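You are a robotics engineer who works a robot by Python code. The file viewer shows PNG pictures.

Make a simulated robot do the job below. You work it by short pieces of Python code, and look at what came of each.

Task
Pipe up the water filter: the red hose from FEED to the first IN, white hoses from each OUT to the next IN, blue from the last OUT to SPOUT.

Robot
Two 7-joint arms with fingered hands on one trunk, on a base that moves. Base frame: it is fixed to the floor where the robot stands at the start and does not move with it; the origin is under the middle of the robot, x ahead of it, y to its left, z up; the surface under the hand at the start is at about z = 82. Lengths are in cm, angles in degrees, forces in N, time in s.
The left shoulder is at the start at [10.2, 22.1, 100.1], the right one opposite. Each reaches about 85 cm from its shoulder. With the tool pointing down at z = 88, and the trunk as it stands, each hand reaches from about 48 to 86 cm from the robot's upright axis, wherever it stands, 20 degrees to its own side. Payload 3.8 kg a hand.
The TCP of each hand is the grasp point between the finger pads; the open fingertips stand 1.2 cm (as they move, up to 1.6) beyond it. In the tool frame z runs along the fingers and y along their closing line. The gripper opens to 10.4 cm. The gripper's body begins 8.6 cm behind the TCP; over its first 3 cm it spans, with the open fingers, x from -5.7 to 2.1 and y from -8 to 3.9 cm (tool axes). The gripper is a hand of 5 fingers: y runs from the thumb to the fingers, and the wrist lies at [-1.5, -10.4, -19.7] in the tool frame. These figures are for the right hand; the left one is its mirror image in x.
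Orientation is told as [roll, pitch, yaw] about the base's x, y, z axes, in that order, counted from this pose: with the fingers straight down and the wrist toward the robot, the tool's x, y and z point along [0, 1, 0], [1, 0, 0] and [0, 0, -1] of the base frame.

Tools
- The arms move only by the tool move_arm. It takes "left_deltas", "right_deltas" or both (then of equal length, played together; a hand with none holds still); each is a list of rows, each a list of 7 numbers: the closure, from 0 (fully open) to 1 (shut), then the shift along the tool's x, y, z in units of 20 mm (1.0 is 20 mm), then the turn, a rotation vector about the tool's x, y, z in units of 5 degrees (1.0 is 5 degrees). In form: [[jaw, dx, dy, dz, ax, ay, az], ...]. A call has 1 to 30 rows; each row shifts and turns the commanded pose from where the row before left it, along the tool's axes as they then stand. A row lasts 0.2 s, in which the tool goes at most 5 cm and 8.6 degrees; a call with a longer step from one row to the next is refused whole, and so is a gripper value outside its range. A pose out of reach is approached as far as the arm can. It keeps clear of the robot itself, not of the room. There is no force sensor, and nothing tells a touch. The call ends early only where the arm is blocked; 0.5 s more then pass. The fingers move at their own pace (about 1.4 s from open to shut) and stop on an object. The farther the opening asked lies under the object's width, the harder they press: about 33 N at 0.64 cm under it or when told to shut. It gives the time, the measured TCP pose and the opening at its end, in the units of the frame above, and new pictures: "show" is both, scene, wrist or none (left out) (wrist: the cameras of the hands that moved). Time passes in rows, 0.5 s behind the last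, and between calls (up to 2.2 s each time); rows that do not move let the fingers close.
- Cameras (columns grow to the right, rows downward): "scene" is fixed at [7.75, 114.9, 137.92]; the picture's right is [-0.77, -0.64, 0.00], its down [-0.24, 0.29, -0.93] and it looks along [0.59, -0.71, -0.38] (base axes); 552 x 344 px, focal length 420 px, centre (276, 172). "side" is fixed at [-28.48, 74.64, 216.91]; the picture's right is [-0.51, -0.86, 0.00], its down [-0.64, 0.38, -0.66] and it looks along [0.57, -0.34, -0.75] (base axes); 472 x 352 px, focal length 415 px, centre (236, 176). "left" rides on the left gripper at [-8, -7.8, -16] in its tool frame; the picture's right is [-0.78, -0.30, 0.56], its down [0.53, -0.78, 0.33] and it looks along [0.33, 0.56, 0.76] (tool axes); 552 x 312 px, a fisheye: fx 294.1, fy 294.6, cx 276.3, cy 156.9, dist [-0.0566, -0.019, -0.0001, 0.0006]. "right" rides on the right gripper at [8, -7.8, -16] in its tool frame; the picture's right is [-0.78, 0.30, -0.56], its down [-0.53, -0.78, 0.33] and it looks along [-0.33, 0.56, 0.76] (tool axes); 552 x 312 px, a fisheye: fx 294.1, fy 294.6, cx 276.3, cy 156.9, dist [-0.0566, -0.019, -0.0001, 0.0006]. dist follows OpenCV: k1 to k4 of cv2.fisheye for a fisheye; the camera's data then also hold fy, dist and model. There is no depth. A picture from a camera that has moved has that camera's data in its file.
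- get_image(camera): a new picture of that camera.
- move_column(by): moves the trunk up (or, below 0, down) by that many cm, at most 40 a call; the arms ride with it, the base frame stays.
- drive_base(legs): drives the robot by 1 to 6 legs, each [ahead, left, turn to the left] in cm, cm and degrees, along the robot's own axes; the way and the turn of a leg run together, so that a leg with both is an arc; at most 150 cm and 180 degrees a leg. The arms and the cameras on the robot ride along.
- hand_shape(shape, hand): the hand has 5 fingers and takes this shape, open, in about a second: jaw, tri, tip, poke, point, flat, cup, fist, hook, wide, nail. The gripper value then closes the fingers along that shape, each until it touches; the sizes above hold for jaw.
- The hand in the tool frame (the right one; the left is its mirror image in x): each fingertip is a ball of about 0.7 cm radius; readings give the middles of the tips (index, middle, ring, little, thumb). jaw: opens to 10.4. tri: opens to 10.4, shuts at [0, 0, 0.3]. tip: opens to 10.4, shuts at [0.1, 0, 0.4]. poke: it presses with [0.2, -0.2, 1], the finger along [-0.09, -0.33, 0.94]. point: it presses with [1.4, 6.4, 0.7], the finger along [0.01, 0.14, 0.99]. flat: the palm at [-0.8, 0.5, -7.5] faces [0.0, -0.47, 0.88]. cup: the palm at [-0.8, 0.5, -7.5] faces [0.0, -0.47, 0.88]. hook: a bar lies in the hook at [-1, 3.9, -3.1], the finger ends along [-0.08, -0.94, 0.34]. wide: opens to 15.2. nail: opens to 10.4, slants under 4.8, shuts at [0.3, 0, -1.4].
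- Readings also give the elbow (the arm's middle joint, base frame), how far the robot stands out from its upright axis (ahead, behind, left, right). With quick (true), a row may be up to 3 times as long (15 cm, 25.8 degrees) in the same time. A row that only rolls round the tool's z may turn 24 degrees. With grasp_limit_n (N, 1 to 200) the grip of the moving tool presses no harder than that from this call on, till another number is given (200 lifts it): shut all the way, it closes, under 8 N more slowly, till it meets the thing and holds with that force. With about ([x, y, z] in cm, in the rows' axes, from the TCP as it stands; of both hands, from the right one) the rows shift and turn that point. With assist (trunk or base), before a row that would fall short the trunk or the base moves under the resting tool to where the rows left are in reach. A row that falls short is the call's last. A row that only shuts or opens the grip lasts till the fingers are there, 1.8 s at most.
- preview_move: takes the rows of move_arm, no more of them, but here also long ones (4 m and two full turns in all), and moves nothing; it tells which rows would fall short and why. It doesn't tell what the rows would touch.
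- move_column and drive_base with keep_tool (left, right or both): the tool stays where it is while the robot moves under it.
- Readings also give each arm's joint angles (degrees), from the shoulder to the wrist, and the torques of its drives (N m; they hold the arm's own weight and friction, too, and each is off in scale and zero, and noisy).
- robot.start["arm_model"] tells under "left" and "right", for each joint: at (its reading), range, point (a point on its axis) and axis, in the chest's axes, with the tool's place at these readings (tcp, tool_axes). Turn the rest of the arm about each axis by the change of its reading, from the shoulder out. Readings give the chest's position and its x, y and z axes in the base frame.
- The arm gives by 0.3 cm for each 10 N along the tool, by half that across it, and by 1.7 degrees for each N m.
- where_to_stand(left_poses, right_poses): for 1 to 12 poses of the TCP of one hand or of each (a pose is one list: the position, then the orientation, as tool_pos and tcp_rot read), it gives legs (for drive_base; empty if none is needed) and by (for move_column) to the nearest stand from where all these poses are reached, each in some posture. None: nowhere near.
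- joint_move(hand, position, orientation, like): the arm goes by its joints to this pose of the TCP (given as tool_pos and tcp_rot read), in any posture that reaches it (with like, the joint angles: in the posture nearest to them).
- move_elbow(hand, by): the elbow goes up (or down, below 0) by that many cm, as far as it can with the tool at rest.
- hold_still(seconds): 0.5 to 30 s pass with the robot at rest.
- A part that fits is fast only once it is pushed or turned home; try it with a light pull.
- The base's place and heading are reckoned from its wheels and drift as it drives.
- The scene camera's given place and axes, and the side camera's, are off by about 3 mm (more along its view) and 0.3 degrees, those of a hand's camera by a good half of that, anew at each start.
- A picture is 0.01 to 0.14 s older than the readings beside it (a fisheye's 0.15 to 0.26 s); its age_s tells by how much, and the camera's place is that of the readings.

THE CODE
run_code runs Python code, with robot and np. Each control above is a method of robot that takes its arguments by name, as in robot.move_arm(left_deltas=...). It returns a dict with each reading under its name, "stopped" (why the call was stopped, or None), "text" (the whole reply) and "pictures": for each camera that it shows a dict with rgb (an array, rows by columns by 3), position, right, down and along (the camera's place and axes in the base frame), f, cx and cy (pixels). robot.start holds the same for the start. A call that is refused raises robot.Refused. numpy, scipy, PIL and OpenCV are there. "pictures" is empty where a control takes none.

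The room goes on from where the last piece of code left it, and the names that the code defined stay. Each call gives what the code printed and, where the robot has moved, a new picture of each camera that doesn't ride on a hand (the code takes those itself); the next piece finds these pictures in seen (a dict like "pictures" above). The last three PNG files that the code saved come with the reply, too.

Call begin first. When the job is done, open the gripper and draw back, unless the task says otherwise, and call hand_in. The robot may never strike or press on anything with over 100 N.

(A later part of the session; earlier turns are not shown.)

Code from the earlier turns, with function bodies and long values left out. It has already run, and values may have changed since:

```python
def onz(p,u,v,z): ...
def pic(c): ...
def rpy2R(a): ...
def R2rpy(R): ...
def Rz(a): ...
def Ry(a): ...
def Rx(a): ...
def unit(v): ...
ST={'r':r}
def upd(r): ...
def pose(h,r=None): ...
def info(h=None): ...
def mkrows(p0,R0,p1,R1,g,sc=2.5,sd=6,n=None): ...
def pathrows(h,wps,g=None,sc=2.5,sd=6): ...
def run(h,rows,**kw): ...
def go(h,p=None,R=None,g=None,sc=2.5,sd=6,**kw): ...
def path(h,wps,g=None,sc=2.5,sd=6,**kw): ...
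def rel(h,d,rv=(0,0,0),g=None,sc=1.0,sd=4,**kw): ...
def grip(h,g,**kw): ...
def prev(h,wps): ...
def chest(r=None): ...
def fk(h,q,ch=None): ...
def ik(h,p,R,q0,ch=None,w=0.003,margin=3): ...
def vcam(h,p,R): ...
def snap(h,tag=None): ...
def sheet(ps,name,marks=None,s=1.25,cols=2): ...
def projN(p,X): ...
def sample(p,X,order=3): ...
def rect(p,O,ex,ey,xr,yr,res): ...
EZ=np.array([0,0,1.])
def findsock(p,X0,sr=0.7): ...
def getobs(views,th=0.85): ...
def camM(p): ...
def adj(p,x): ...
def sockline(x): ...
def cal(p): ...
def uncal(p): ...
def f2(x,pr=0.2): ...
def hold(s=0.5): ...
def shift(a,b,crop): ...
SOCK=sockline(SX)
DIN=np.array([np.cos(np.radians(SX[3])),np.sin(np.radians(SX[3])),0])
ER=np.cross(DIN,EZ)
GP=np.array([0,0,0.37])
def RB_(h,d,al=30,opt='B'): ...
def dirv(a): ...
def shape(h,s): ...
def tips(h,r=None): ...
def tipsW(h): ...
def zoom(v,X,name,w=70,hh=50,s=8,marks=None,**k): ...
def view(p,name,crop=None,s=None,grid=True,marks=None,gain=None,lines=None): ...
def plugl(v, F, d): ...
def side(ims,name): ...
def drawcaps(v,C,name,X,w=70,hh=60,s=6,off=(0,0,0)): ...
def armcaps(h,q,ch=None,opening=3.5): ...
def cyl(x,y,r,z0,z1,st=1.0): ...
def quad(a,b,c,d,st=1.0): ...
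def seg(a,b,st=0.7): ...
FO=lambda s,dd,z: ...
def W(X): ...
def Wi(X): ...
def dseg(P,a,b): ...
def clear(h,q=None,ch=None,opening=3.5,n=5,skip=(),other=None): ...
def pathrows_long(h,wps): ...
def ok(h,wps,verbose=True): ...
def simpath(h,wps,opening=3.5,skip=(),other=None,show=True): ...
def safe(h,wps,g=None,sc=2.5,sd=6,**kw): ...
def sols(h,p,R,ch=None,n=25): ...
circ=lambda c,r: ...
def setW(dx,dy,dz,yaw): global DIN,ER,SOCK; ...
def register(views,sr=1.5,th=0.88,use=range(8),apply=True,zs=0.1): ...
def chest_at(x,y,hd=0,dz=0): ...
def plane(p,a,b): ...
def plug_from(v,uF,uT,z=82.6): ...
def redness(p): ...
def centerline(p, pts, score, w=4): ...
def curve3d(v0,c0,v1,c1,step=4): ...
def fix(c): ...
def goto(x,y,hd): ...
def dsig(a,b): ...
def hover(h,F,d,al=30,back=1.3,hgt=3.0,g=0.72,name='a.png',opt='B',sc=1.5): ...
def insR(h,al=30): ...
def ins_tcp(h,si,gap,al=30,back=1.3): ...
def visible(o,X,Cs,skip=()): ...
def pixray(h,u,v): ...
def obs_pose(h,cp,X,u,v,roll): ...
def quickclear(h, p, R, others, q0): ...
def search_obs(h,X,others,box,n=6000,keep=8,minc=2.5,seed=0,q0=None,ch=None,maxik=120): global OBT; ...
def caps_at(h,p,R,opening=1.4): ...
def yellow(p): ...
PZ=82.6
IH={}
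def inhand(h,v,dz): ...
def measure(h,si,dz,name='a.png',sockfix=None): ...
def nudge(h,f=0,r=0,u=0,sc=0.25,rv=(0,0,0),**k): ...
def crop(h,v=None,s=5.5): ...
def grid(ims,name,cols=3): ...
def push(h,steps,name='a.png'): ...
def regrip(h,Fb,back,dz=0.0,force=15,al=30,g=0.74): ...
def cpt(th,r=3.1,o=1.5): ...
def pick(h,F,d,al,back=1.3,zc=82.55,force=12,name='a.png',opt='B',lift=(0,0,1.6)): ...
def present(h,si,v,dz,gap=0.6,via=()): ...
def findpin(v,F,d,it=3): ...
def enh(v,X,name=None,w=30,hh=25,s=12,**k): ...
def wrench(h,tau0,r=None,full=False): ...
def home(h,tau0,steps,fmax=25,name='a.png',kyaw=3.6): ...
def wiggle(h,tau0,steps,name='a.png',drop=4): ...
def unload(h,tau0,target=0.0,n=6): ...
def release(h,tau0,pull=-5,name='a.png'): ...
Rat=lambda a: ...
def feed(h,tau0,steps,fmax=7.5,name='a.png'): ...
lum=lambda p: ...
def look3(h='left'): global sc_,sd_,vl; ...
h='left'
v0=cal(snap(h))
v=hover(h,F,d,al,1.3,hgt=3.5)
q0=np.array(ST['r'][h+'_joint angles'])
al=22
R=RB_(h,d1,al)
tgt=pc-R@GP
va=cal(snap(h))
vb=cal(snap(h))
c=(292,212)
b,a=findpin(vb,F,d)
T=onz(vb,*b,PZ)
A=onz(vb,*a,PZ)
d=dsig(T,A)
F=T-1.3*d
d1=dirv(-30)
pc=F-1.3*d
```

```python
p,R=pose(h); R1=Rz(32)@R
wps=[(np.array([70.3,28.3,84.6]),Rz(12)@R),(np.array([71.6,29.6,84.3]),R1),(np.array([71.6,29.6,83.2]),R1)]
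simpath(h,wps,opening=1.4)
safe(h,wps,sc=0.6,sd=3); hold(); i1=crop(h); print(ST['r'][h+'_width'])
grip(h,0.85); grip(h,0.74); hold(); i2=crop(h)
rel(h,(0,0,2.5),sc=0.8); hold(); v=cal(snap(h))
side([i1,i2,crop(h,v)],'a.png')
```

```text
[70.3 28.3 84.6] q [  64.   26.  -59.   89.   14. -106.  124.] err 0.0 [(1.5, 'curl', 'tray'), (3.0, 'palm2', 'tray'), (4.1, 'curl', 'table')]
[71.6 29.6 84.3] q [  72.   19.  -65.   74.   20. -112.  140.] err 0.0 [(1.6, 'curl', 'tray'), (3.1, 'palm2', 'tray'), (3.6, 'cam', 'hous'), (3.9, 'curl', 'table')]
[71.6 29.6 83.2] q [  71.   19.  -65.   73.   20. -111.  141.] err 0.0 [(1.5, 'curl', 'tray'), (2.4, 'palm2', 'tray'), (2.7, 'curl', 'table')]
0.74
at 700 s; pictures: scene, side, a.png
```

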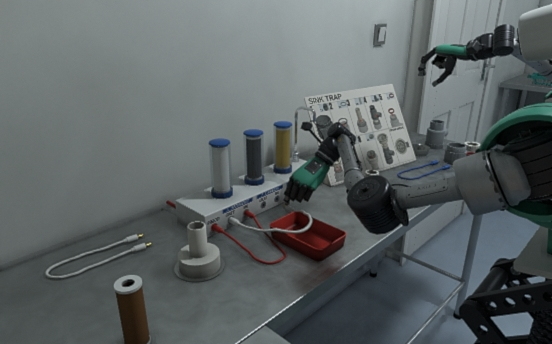

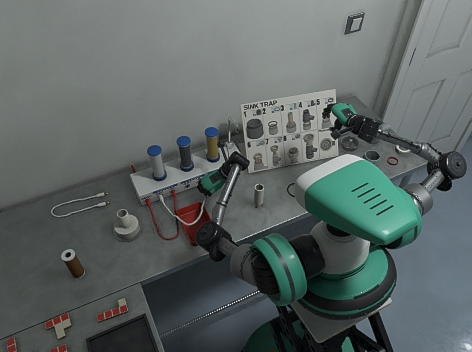

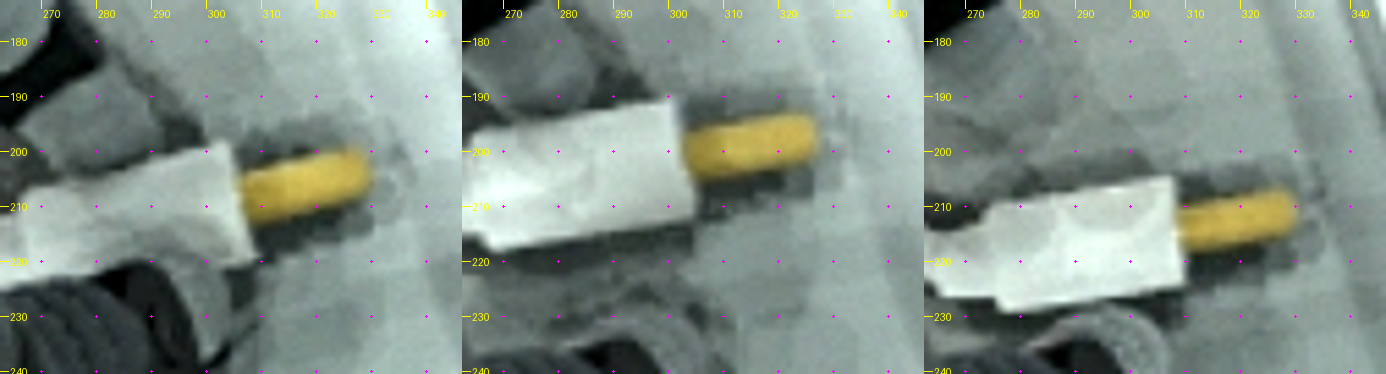

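```python
def locate(v,F,d):
    b,a=findpin(v,F,d); T=onz(v,*b,PZ); A=onz(v,*a,PZ); d=dsig(T,A); F=T-1.3*d; print('F',F,'dir',round(np.degrees(np.arctan2(d[1],d[0])),1)); return F,d
F,d=locate(v,onz(v,309,214.5,PZ),dirv(-12))
al=25
v=hover(h,F,d,al,1.3,hgt=2.0,name='b.png'); F,d=locate(v,F,d); info('left')
```

```text
F [73.11 30.05 82.6 ] dir -11.2
[71.68 30.34 84.94] q [  65.   26.  -60.   86.   14. -106.  130.] err 0.0 [(0.7, 'curl', 'tray'), (2.6, 'palm2', 'tray'), (3.7, 'idx2', 'box')]
[71.68 30.34 82.94] q [  64.   25.  -61.   85.   13. -104.  131.] err 0.0 [(-0.2, 'curl', 'tray'), (0.6, 'palm2', 'tray'), (2.1, 'curl', 'table')]
F [72.97 30.16 82.6 ] dir -11.6
left pos [71.65, 30.39, 85.0] rot [-24.9, 0.0, 78.9] w 2.77 q [64.7, 25.6, -59.0, 86.4, 13.0, -106.1, 129.6] elb [38.53, 46.41, 97.81]
base [7.31, 15.82, -3.7] chest [9.12, 15.91, 113.05] t 701.9
at 702 s; pictures: scene, side, b.png
```

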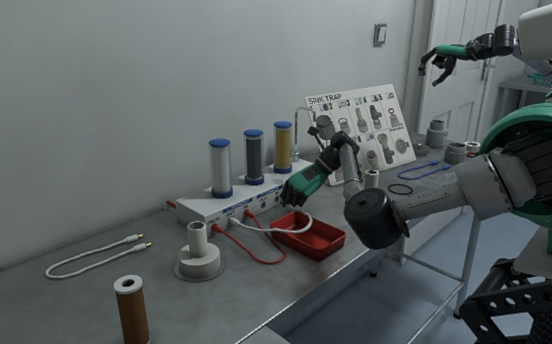

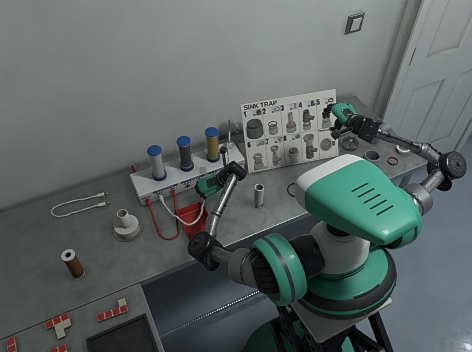

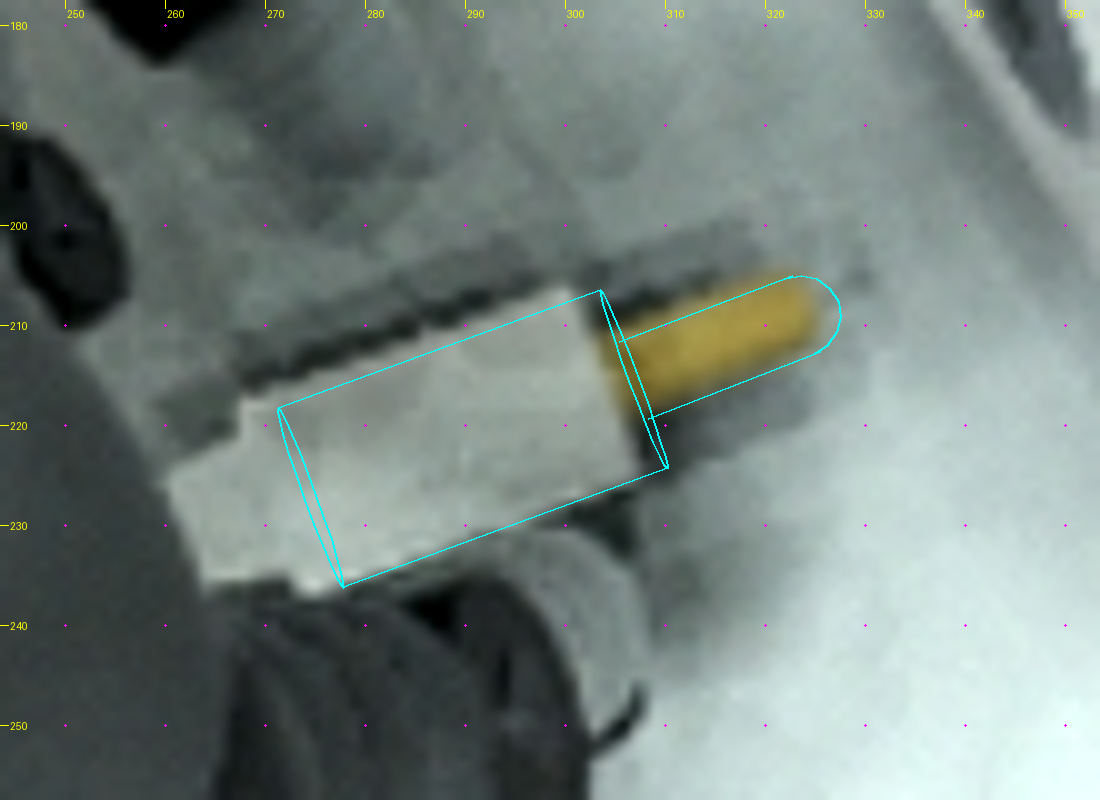

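```python
al=22
vv=pick(h,F,dirv(-10.5),al,back=1.25,force=12,lift=(0.3,0,1.6),name='b.png')
DZ=vv[1]['tcp'][0][2]-82.6+0.05; print('DZ',DZ)
if ST['r'][h+'_width']>0.6:
    m=present(h,4,vv[2],DZ,gap=0.6); tau0=np.array(ST['r'][h+'_joint torques']); print(pose(h)[0],tips(h)[[0,4]].ravel(),clear(h,opening=1.4,n=3))
```

```text
tgt [71.61 30.42 82.89] at [71.52 30.44 83.15] tips [72.03 32.45 82.82 71.4  28.27 82.9 ]
w 0.31 [-0.71  0.78  0.41 -0.08 -1.51  0.42] [71.53 30.35 83.22]
w 0.1 [-0.03  0.86  0.5   0.44 -1.49  0.42] [71.82 30.58 84.44]
DZ 0.6700000000000046
at 709 s; pictures: scene, side, b.png
```

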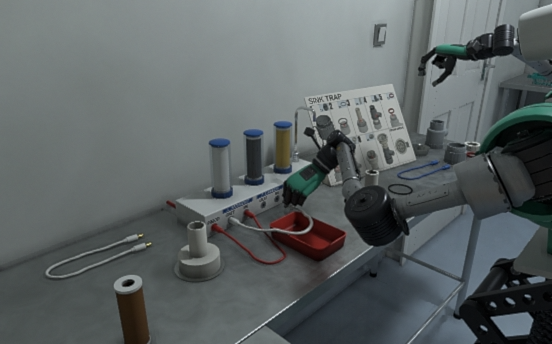

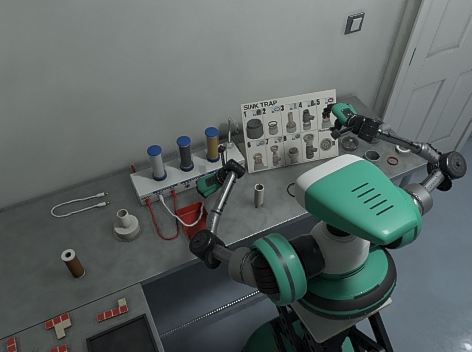

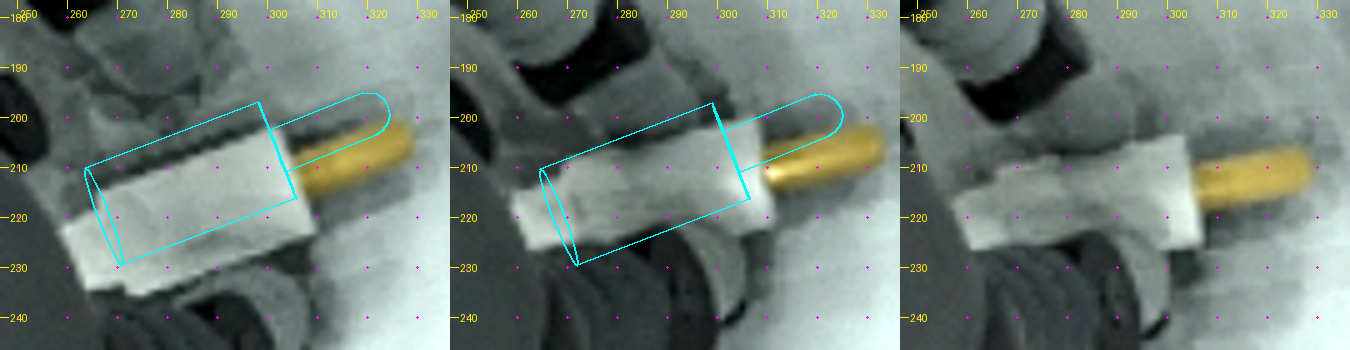

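```python
hold(); v=cal(snap(h)); print(ST['r'][h+'_width'],tips(h).round(2).tolist())
zoom(v,(285,210),'a.png',70,50,9,gain=1)
view(fix('scene'),'b.png',(260,160,350,240),9,gain=1)
T,dd,b,a=inhand(h,v,0.65); print(T,np.degrees(np.arctan2(dd[1],dd[0])),b,a,np.linalg.norm(np.array(b)-np.array(a)),IH[h])
```

```text
0.06 [[-0.03, 0.86, 0.5], [0.75, -0.2, -5.85], [2.49, -0.43, -6.5], [3.7, -0.58, -6.97], [0.5, -1.56, 0.33]]
[74.17 28.94 83.78] -29.981287987937794 [323.72 216.02] [304.25 217.3 ] 19.51836721238642 (array([-2.17, -1.19,  1.57]), array([-0.87, -0.34,  0.35]))
at 710 s; pictures: scene, side, a.png, b.png
```

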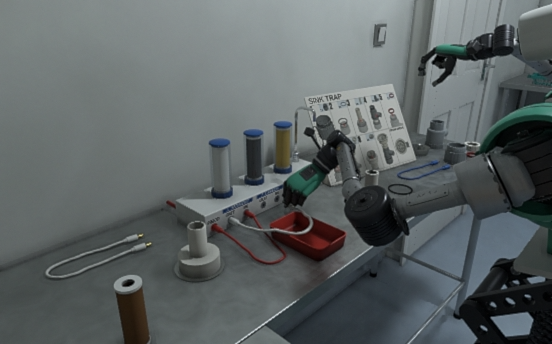

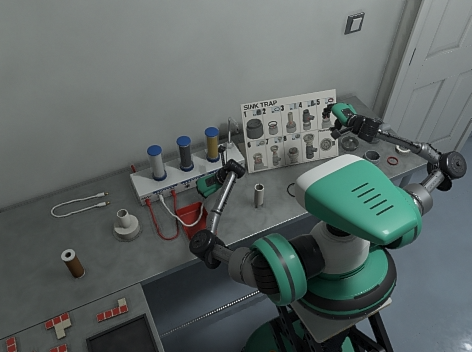

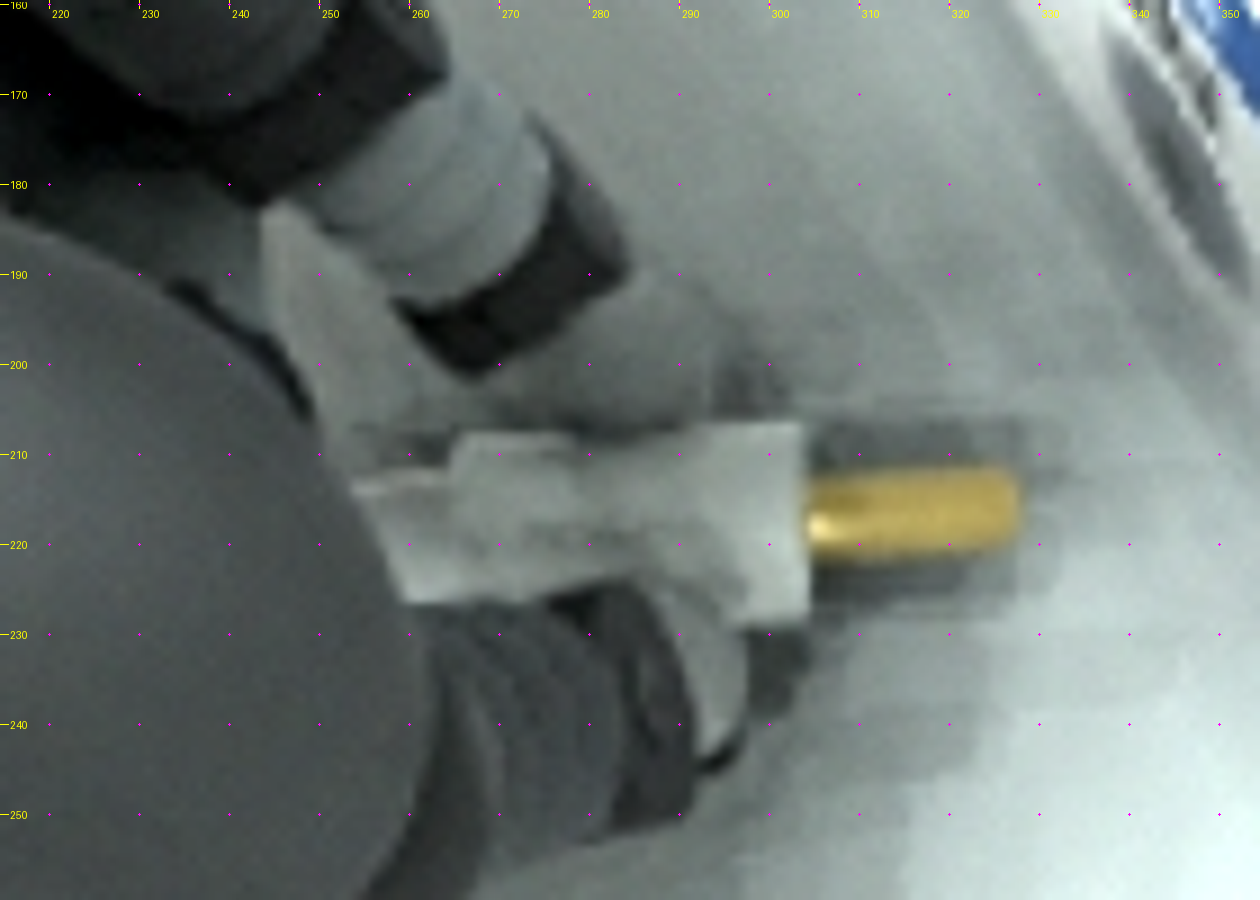

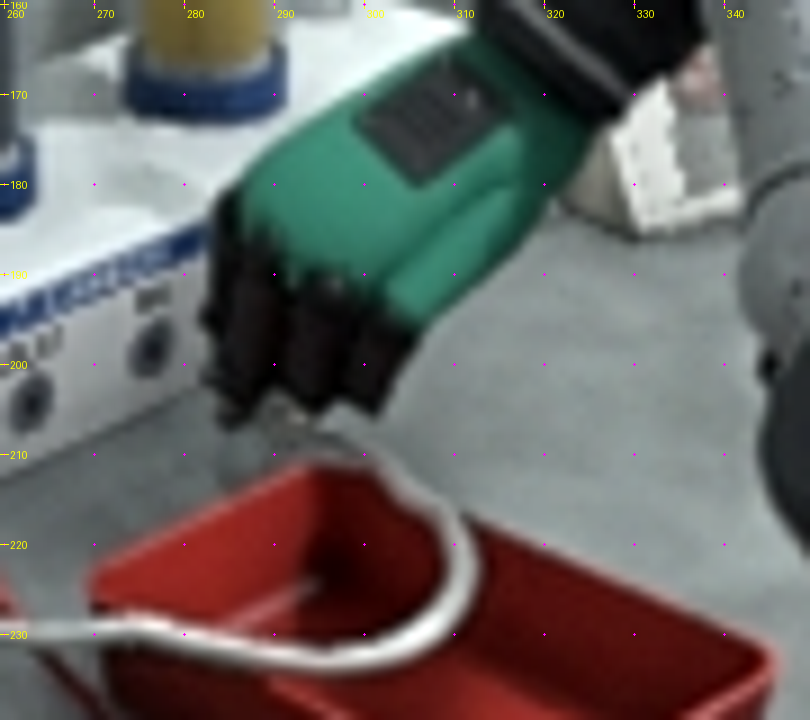

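```python
p,R=pose(h); R1=Rz(16)@R
wps=[(np.array([72.3,29.0,83.8]),R1),(np.array([72.3,29.0,83.25]),R1)]
simpath(h,wps,opening=1.4)
safe(h,wps,sc=0.5,sd=3); hold(); i1=crop(h); print(ST['r'][h+'_width'])
grip(h,0.85); grip(h,0.74); hold(); i2=crop(h)
rel(h,(0,0,2.5),sc=0.8); hold(); v=cal(snap(h))
side([i1,i2,crop(h,v)],'a.png')
F,d=locate(v,onz(v,307,217,PZ),dirv(-15))
```

```text
[72.3 29.  83.8] q [  73.   15.  -66.   67.   20. -112.  143.] err 0.0 [(2.3, 'cam', 'hous'), (2.7, 'curl', 'tray'), (2.9, 'th2', 'box')]
[72.3  29.   83.25] q [  73.   15.  -66.   67.   20. -111.  143.] err 0.0 [(2.3, 'cam', 'hous'), (2.6, 'curl', 'tray'), (2.7, 'curl', 'table')]
0.31
F [73.63 28.61 82.6 ] dir -13.2
at 717 s; pictures: scene, side, a.png
```

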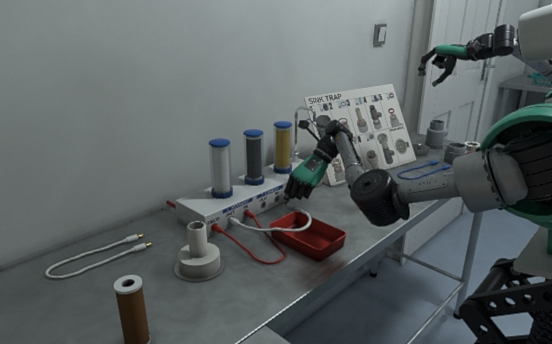

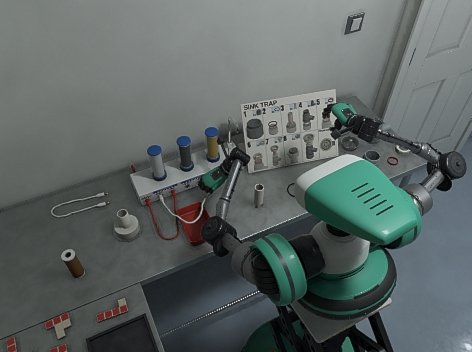

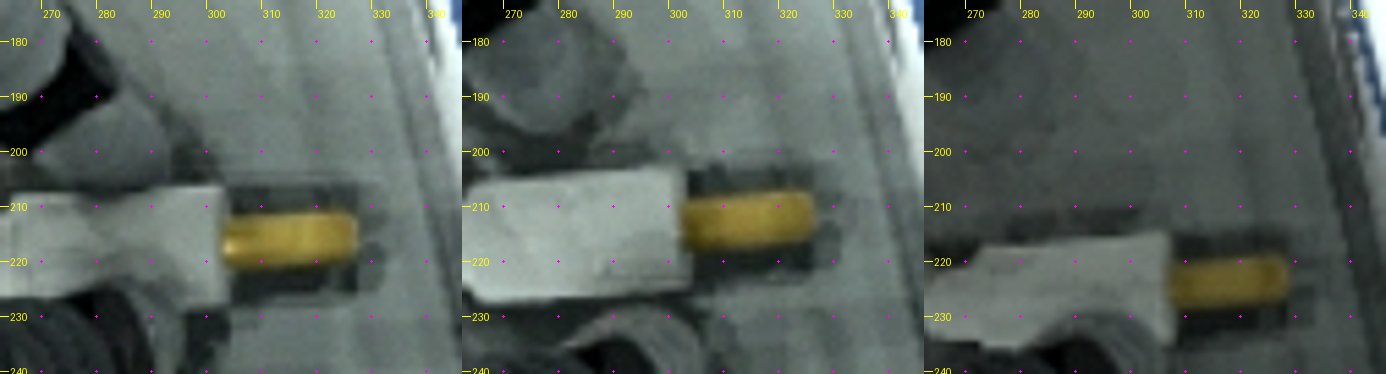

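```python
al=24
v=hover(h,F,dirv(-16),al,1.25,hgt=1.8,name='b.png'); F,d=locate(v,F,d)
ya=np.degrees(np.arctan2(d[1],d[0])); d1=dirv(ya-2.5); pc=F-1.25*d
vv=pick(h,pc+1.25*d1,d1,al,back=1.25,zc=82.68,force=10,lift=(0,0.2,1.6),name='a.png')
```

```text
[72.29 29.   84.74] q [  65.   25.  -60.   85.   14. -103.  126.] err 0.0 [(1.6, 'curl', 'tray'), (2.7, 'palm2', 'tray'), (2.9, 'idx2', 'box'), (3.2, 'th2', 'box')]
[72.29 29.   82.94] q [  64.   25.  -60.   84.   13. -101.  127.] err 0.0 [(1.1, 'curl', 'tray'), (1.2, 'palm2', 'tray'), (2.2, 'curl', 'table')]
F [73.76 28.63 82.6 ] dir -13.3
tgt [72.4  28.96 83.02] at [72.39 29.01 83.31] tips [73.2  30.98 82.88 71.9  26.8  83.06]
w 1.55 [-0.21  1.19  0.26 -0.1  -1.2   0.19] [72.33 28.86 83.15]
w 1.58 [-0.08  1.31  0.29  0.   -1.32  0.22] [72.45 29.05 84.68]
at 726 s; pictures: scene, side, b.png, a.png
```

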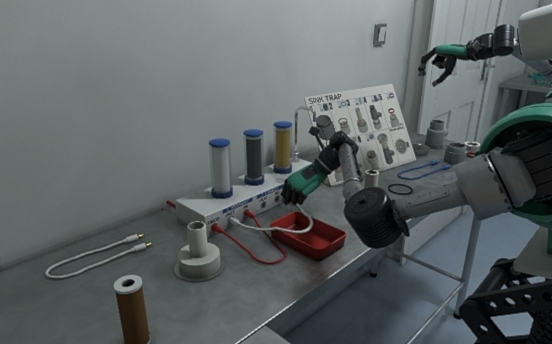

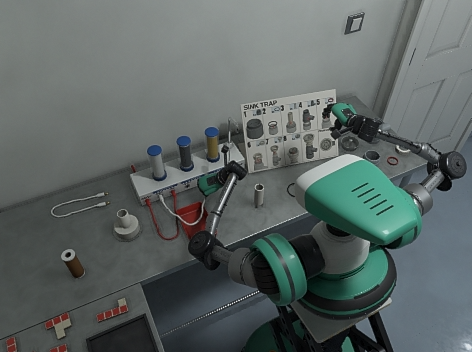

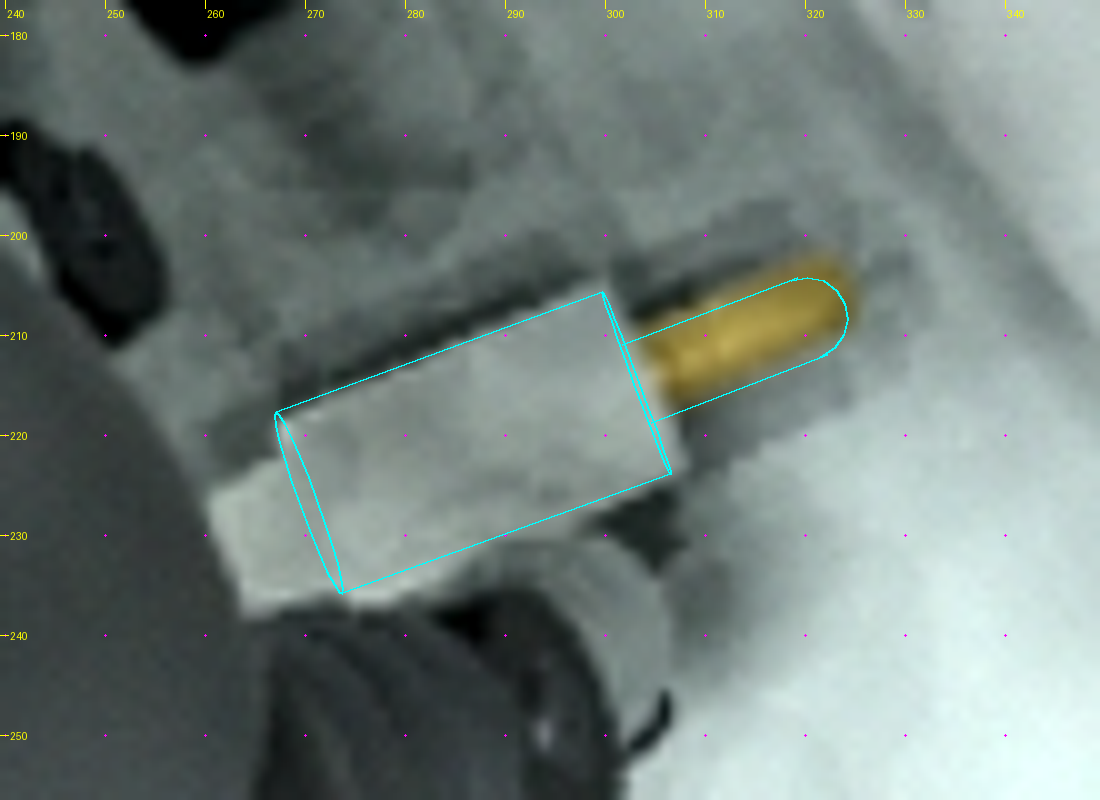

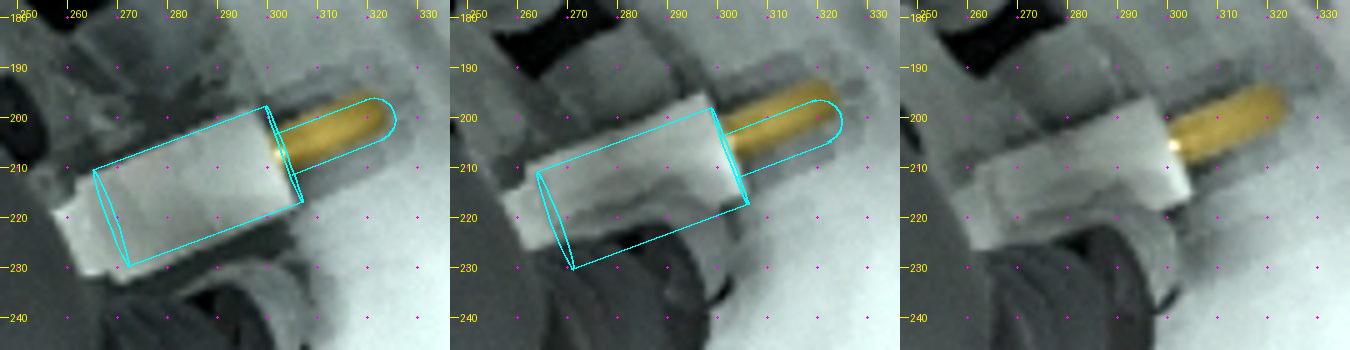

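```python
DZ=0.58
m=present(h,4,vv[2],DZ,gap=0.6); tau0=np.array(ST['r'][h+'_joint torques']); print(pose(h)[0],tips(h)[[0,4]].ravel(),clear(h,opening=1.4,n=4))
```

```text
yaw 9.1 (array([-2.18,  0.25,  1.61]), array([-0.91,  0.04,  0.41]))
tip gap 0.70 right -0.16 up -0.17 yaw 0.9 sockscore 0.80 [ 0.12 -0.12  0.  ] w 1.59 pin px [319.42 197.97] [301.97 205.72]
[73.03 30.37 84.61] [-0.08  1.31  0.29  0.   -1.32  0.22] [(1.3, 'curl', 'tray'), (2.6, 'palm2', 'tray'), (2.8, 'idx2', 'box'), (2.8, 'th2', 'box')]
at 728 s; pictures: scene, side, a.png
```

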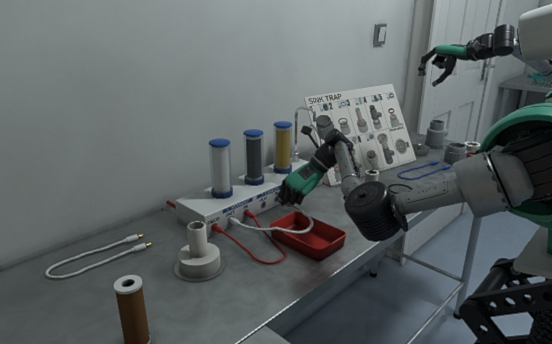

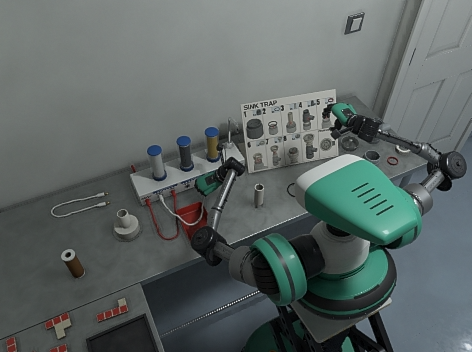

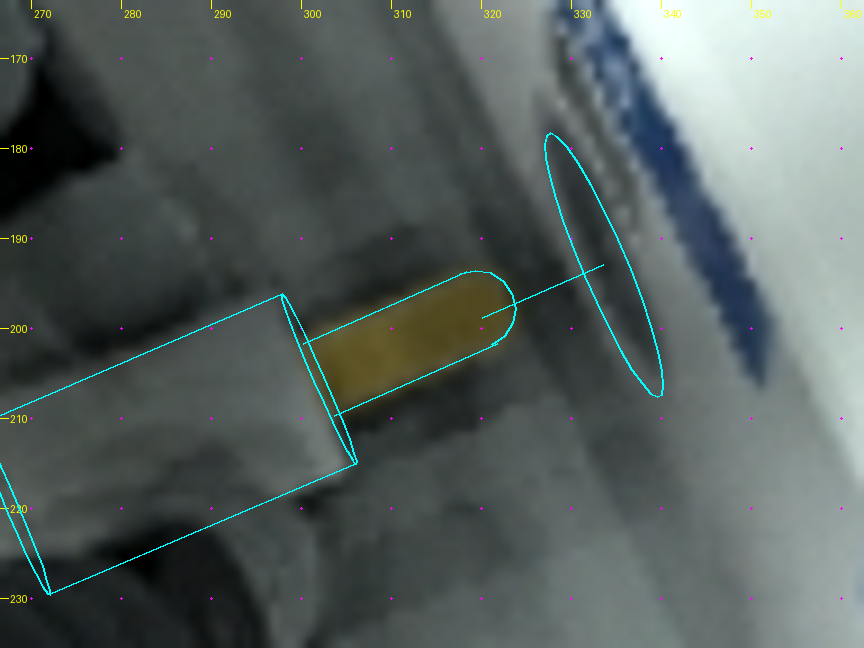

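```python
feed(h,tau0,[(0.5,0.13,0.17),0.3,0.3,0.3,0.25,0.2],fmax=5.5)
```

```text
(0.5, 0.13, 0.17) moved 0.24 z 84.91 right -36.06 F [-0.1  0.2  0.3] w 1.59 [-0.08  1.31  0.29  0.   -1.32  0.22]
0.3 moved 0.67 z 84.98 right -36.11 F [ 0.  -0.2  0. ] w 1.4 [-0.07  1.29  0.41 -0.05 -1.23  0.23]
0.3 moved 1.01 z 84.92 right -36.20 F [0.1 0.5 0.1] w 1.4 [ 0.02  1.3   0.36 -0.03 -1.22  0.24]
0.3 moved 1.08 z 84.91 right -36.37 F [2.3 0.9 0.1] w 1.31 [-0.17  1.26  0.41 -0.01 -1.14  0.18]
0.25 moved 1.28 z 84.96 right -36.23 F [ 4.6  1.2 -0. ] w 1.25 [-0.17  1.26  0.41  0.12 -1.12  0.16]
0.2 moved 1.70 z 84.93 right -36.24 F [2.8 1.4 0.2] w 1.25 [-0.17  1.26  0.41 -0.07 -1.1   0.21]
at 735 s; pictures: scene, side, a.png
```

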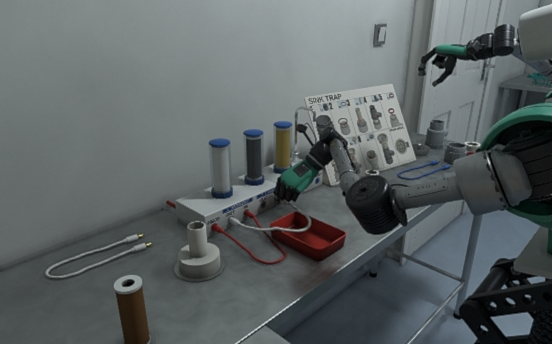

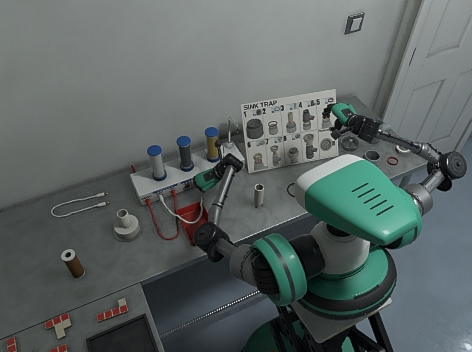

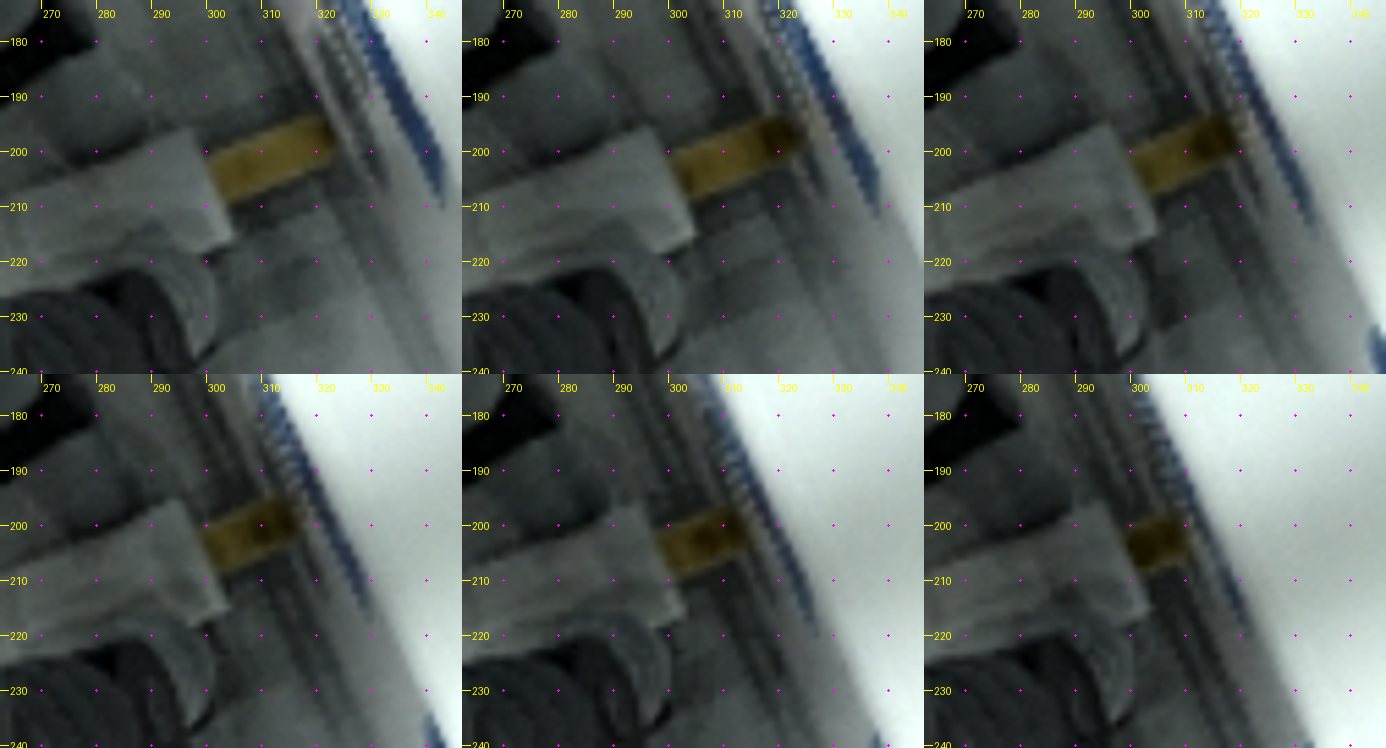

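```python
feed(h,tau0,[(0.2,-0.04,-0.06),0.2,0.15],fmax=5.5)
```

```text
(0.2, -0.04, -0.06) moved 0.14 z 84.88 right -36.31 F [ 5.2  1.3 -0.5] w 1.25 [-0.17  1.26  0.41  0.1  -1.05  0.2 ]
0.2 moved 0.18 z 84.88 right -36.29 F [ 6.7  1.2 -0. ] w 1.45 [-0.17  1.26  0.41  0.02 -1.17  0.26]
at 737 s; pictures: scene, side, a.png
```

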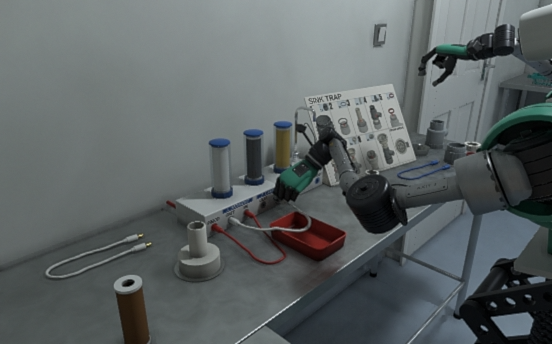

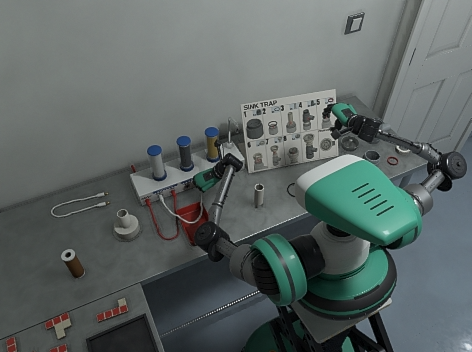

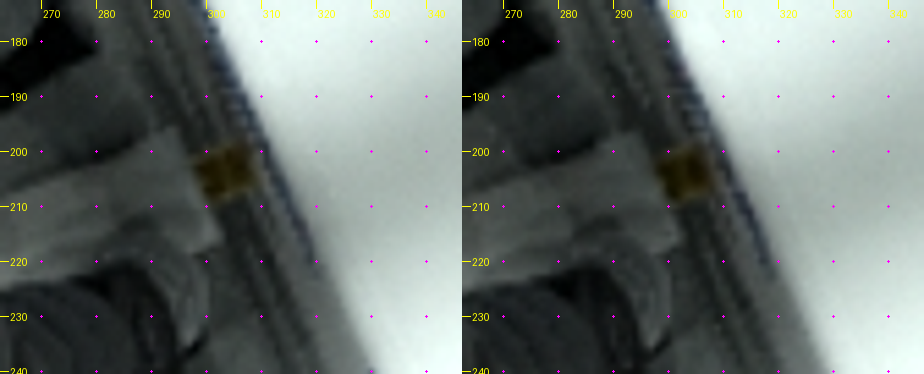

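```python
def tocollar(h,m,tau0,al,gap=0.6,name='a.png'):
    nudge(h,-0.25); hold(); print(wrench(h,tau0)); grip(h,0.76); hold()
    Rr=RB_(h,DIN,al); tgt=m['S']-DIN*(gap+3.1)-0.05*EZ-Rr@GP
    simpath(h,[(tgt,Rr)],opening=2.5)
    go(h,tgt,Rr,sc=0.5,sd=2); hold(); rel(h,tgt-pose(h)[0],sc=0.3); hold(); print(pose(h)[0]-tgt)
    v=cal(snap(h)); Fb=m['S']-DIN*gap
    zoom(v,Fb-1.5*DIN,name,60,42,9,lines=plugl(v,Fb,DIN)+[[m['S']+1.08*(np.cos(t)*ER+np.sin(t)*EZ) for t in np.linspace(0,2*np.pi,30)]],gain=1); return v
v=tocollar(h,m,tau0,24)
```

```text
[3.33 0.9  0.27]
[72.85 30.4  84.49] q [  67.   21.  -59.   78.   13. -108.  132.] err 0.0 [(1.2, 'curl', 'tray'), (2.4, 'palm2', 'tray'), (2.7, 'th2', 'box')]
[-0.13  0.04 -0.09]
at 743 s; pictures: scene, side, a.png
```

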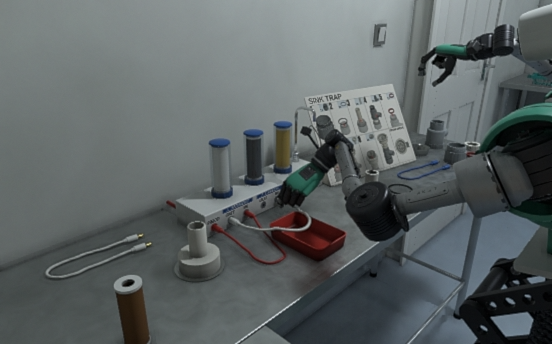

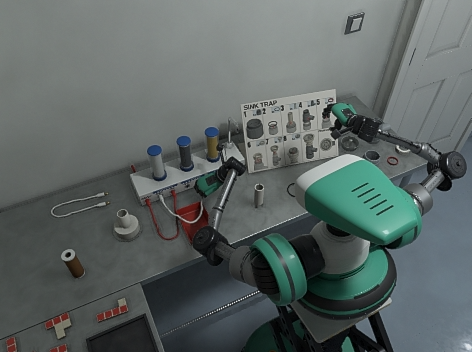

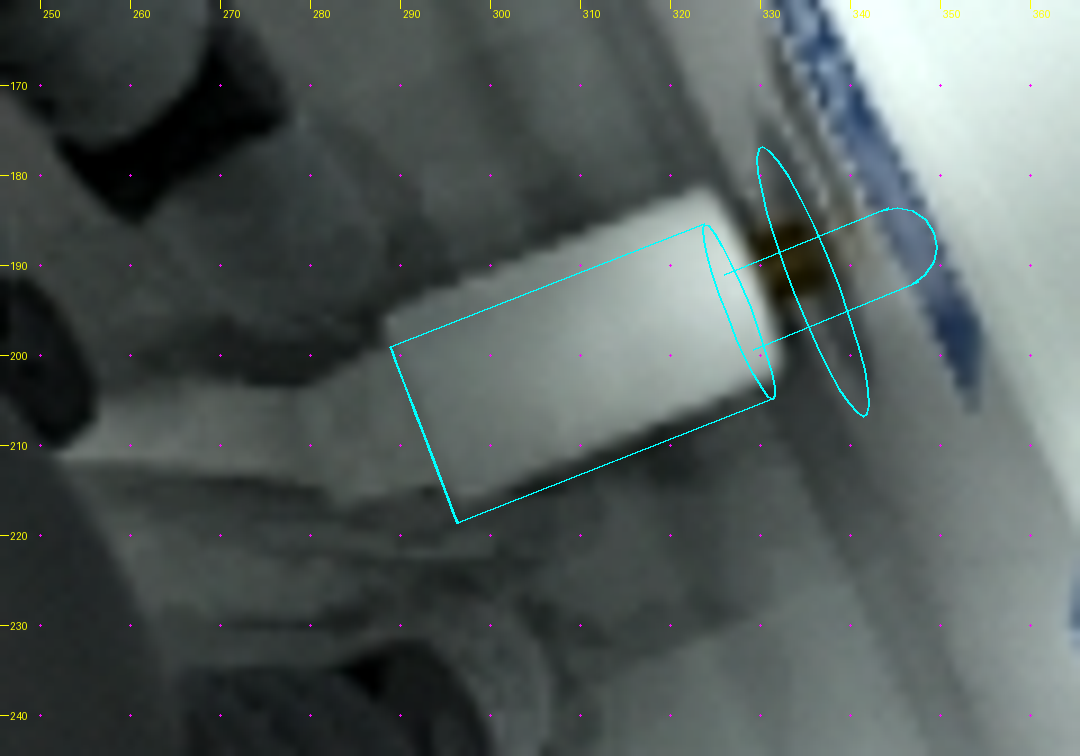

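```python
nudge(h,0.1,-0.05,0.08); hold()
tau0=np.array(ST['r'][h+'_joint torques'])
grip(h,1.0,grasp_limit_n=18); hold(); print(ST['r'][h+'_width'],tips(h)[[0,4]].ravel(),wrench(h,tau0))
home(h,tau0,[0.25]*6,fmax=20)
```

```text
0.21 [-0.08  1.06  0.55 -0.06 -0.95  0.29] [2.56 1.25 0.57]
cmd [0.25 0.   0.   0.  ] moved 0.11 z 84.50 right -36.47 F [5.1 3.  1.7] yaw [-23.7, 0.0, 84.7] w 0.11 [-0.22  0.69  0.43  0.49 -0.45  0.1 ]
cmd [0.5 0.  0.  0. ] moved 0.17 z 84.51 right -36.45 F [8.9 3.1 1.9] yaw [-23.7, 0.0, 83.8] w 0.11 [-0.22  0.69  0.43  0.61 -0.48  0.08]
cmd [0.75 0.   0.   0.  ] moved 0.28 z 84.51 right -36.39 F [11.9  2.8  1.9] yaw [-23.7, -0.2, 82.7] w 0.11 [-0.22  0.69  0.43  0.61 -0.48  0.08]
cmd [1. 0. 0. 0.] moved 0.40 z 84.48 right -36.57 F [15.3  3.2  2.5] yaw [-23.4, 0.1, 81.9] w 0.11 [-0.22  0.69  0.43  0.61 -0.48  0.08]
cmd [1.25 0.   0.   0.  ] moved 0.45 z 84.49 right -36.65 F [20.3  3.9  3. ] yaw [-23.4, -0.1, 81.2] w 0.11 [-0.22  0.69  0.43  0.77 -0.43  0.14]
at 752 s; pictures: scene, side, a.png
```

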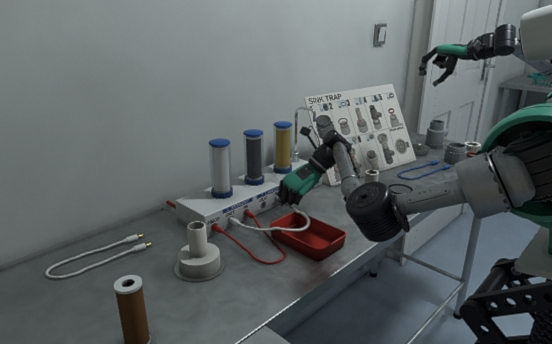

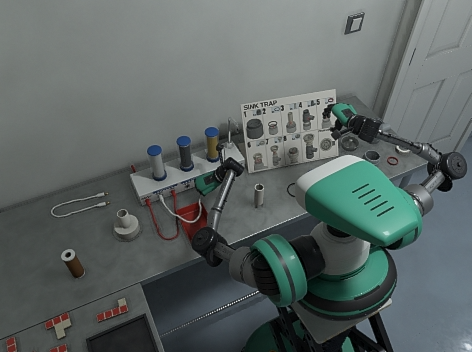

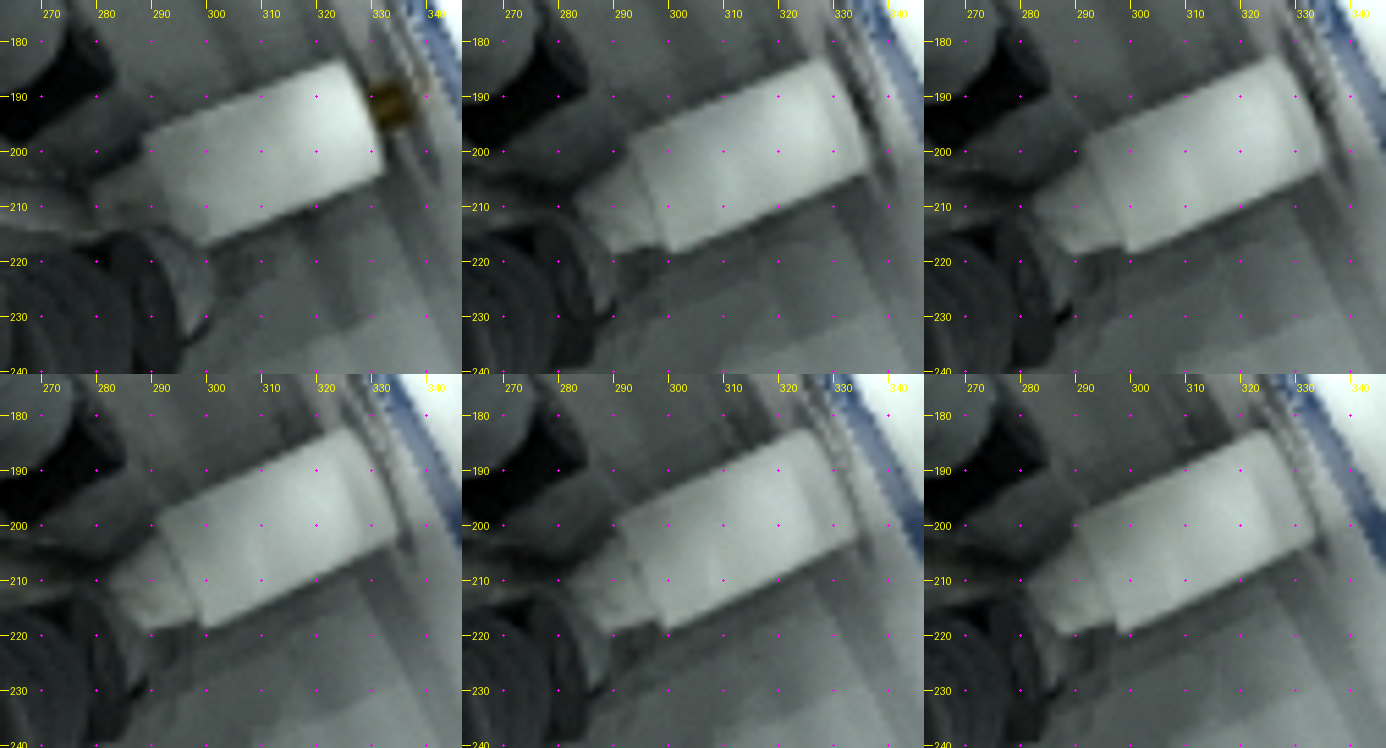

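```python
release(h,tau0,pull=-4,name='c.png')
rel(h,(-2,0,5),sc=1.5); hold()
look3()
```

```text
F [-0.3  1.6  2.5] along 70.48
F [-4.3  0.5  1.7] along 70.26
F [ 4.1 -0.2  1.5] along 70.44
at 764 s; pictures: scene, side, c.png, a.png, b.png
```

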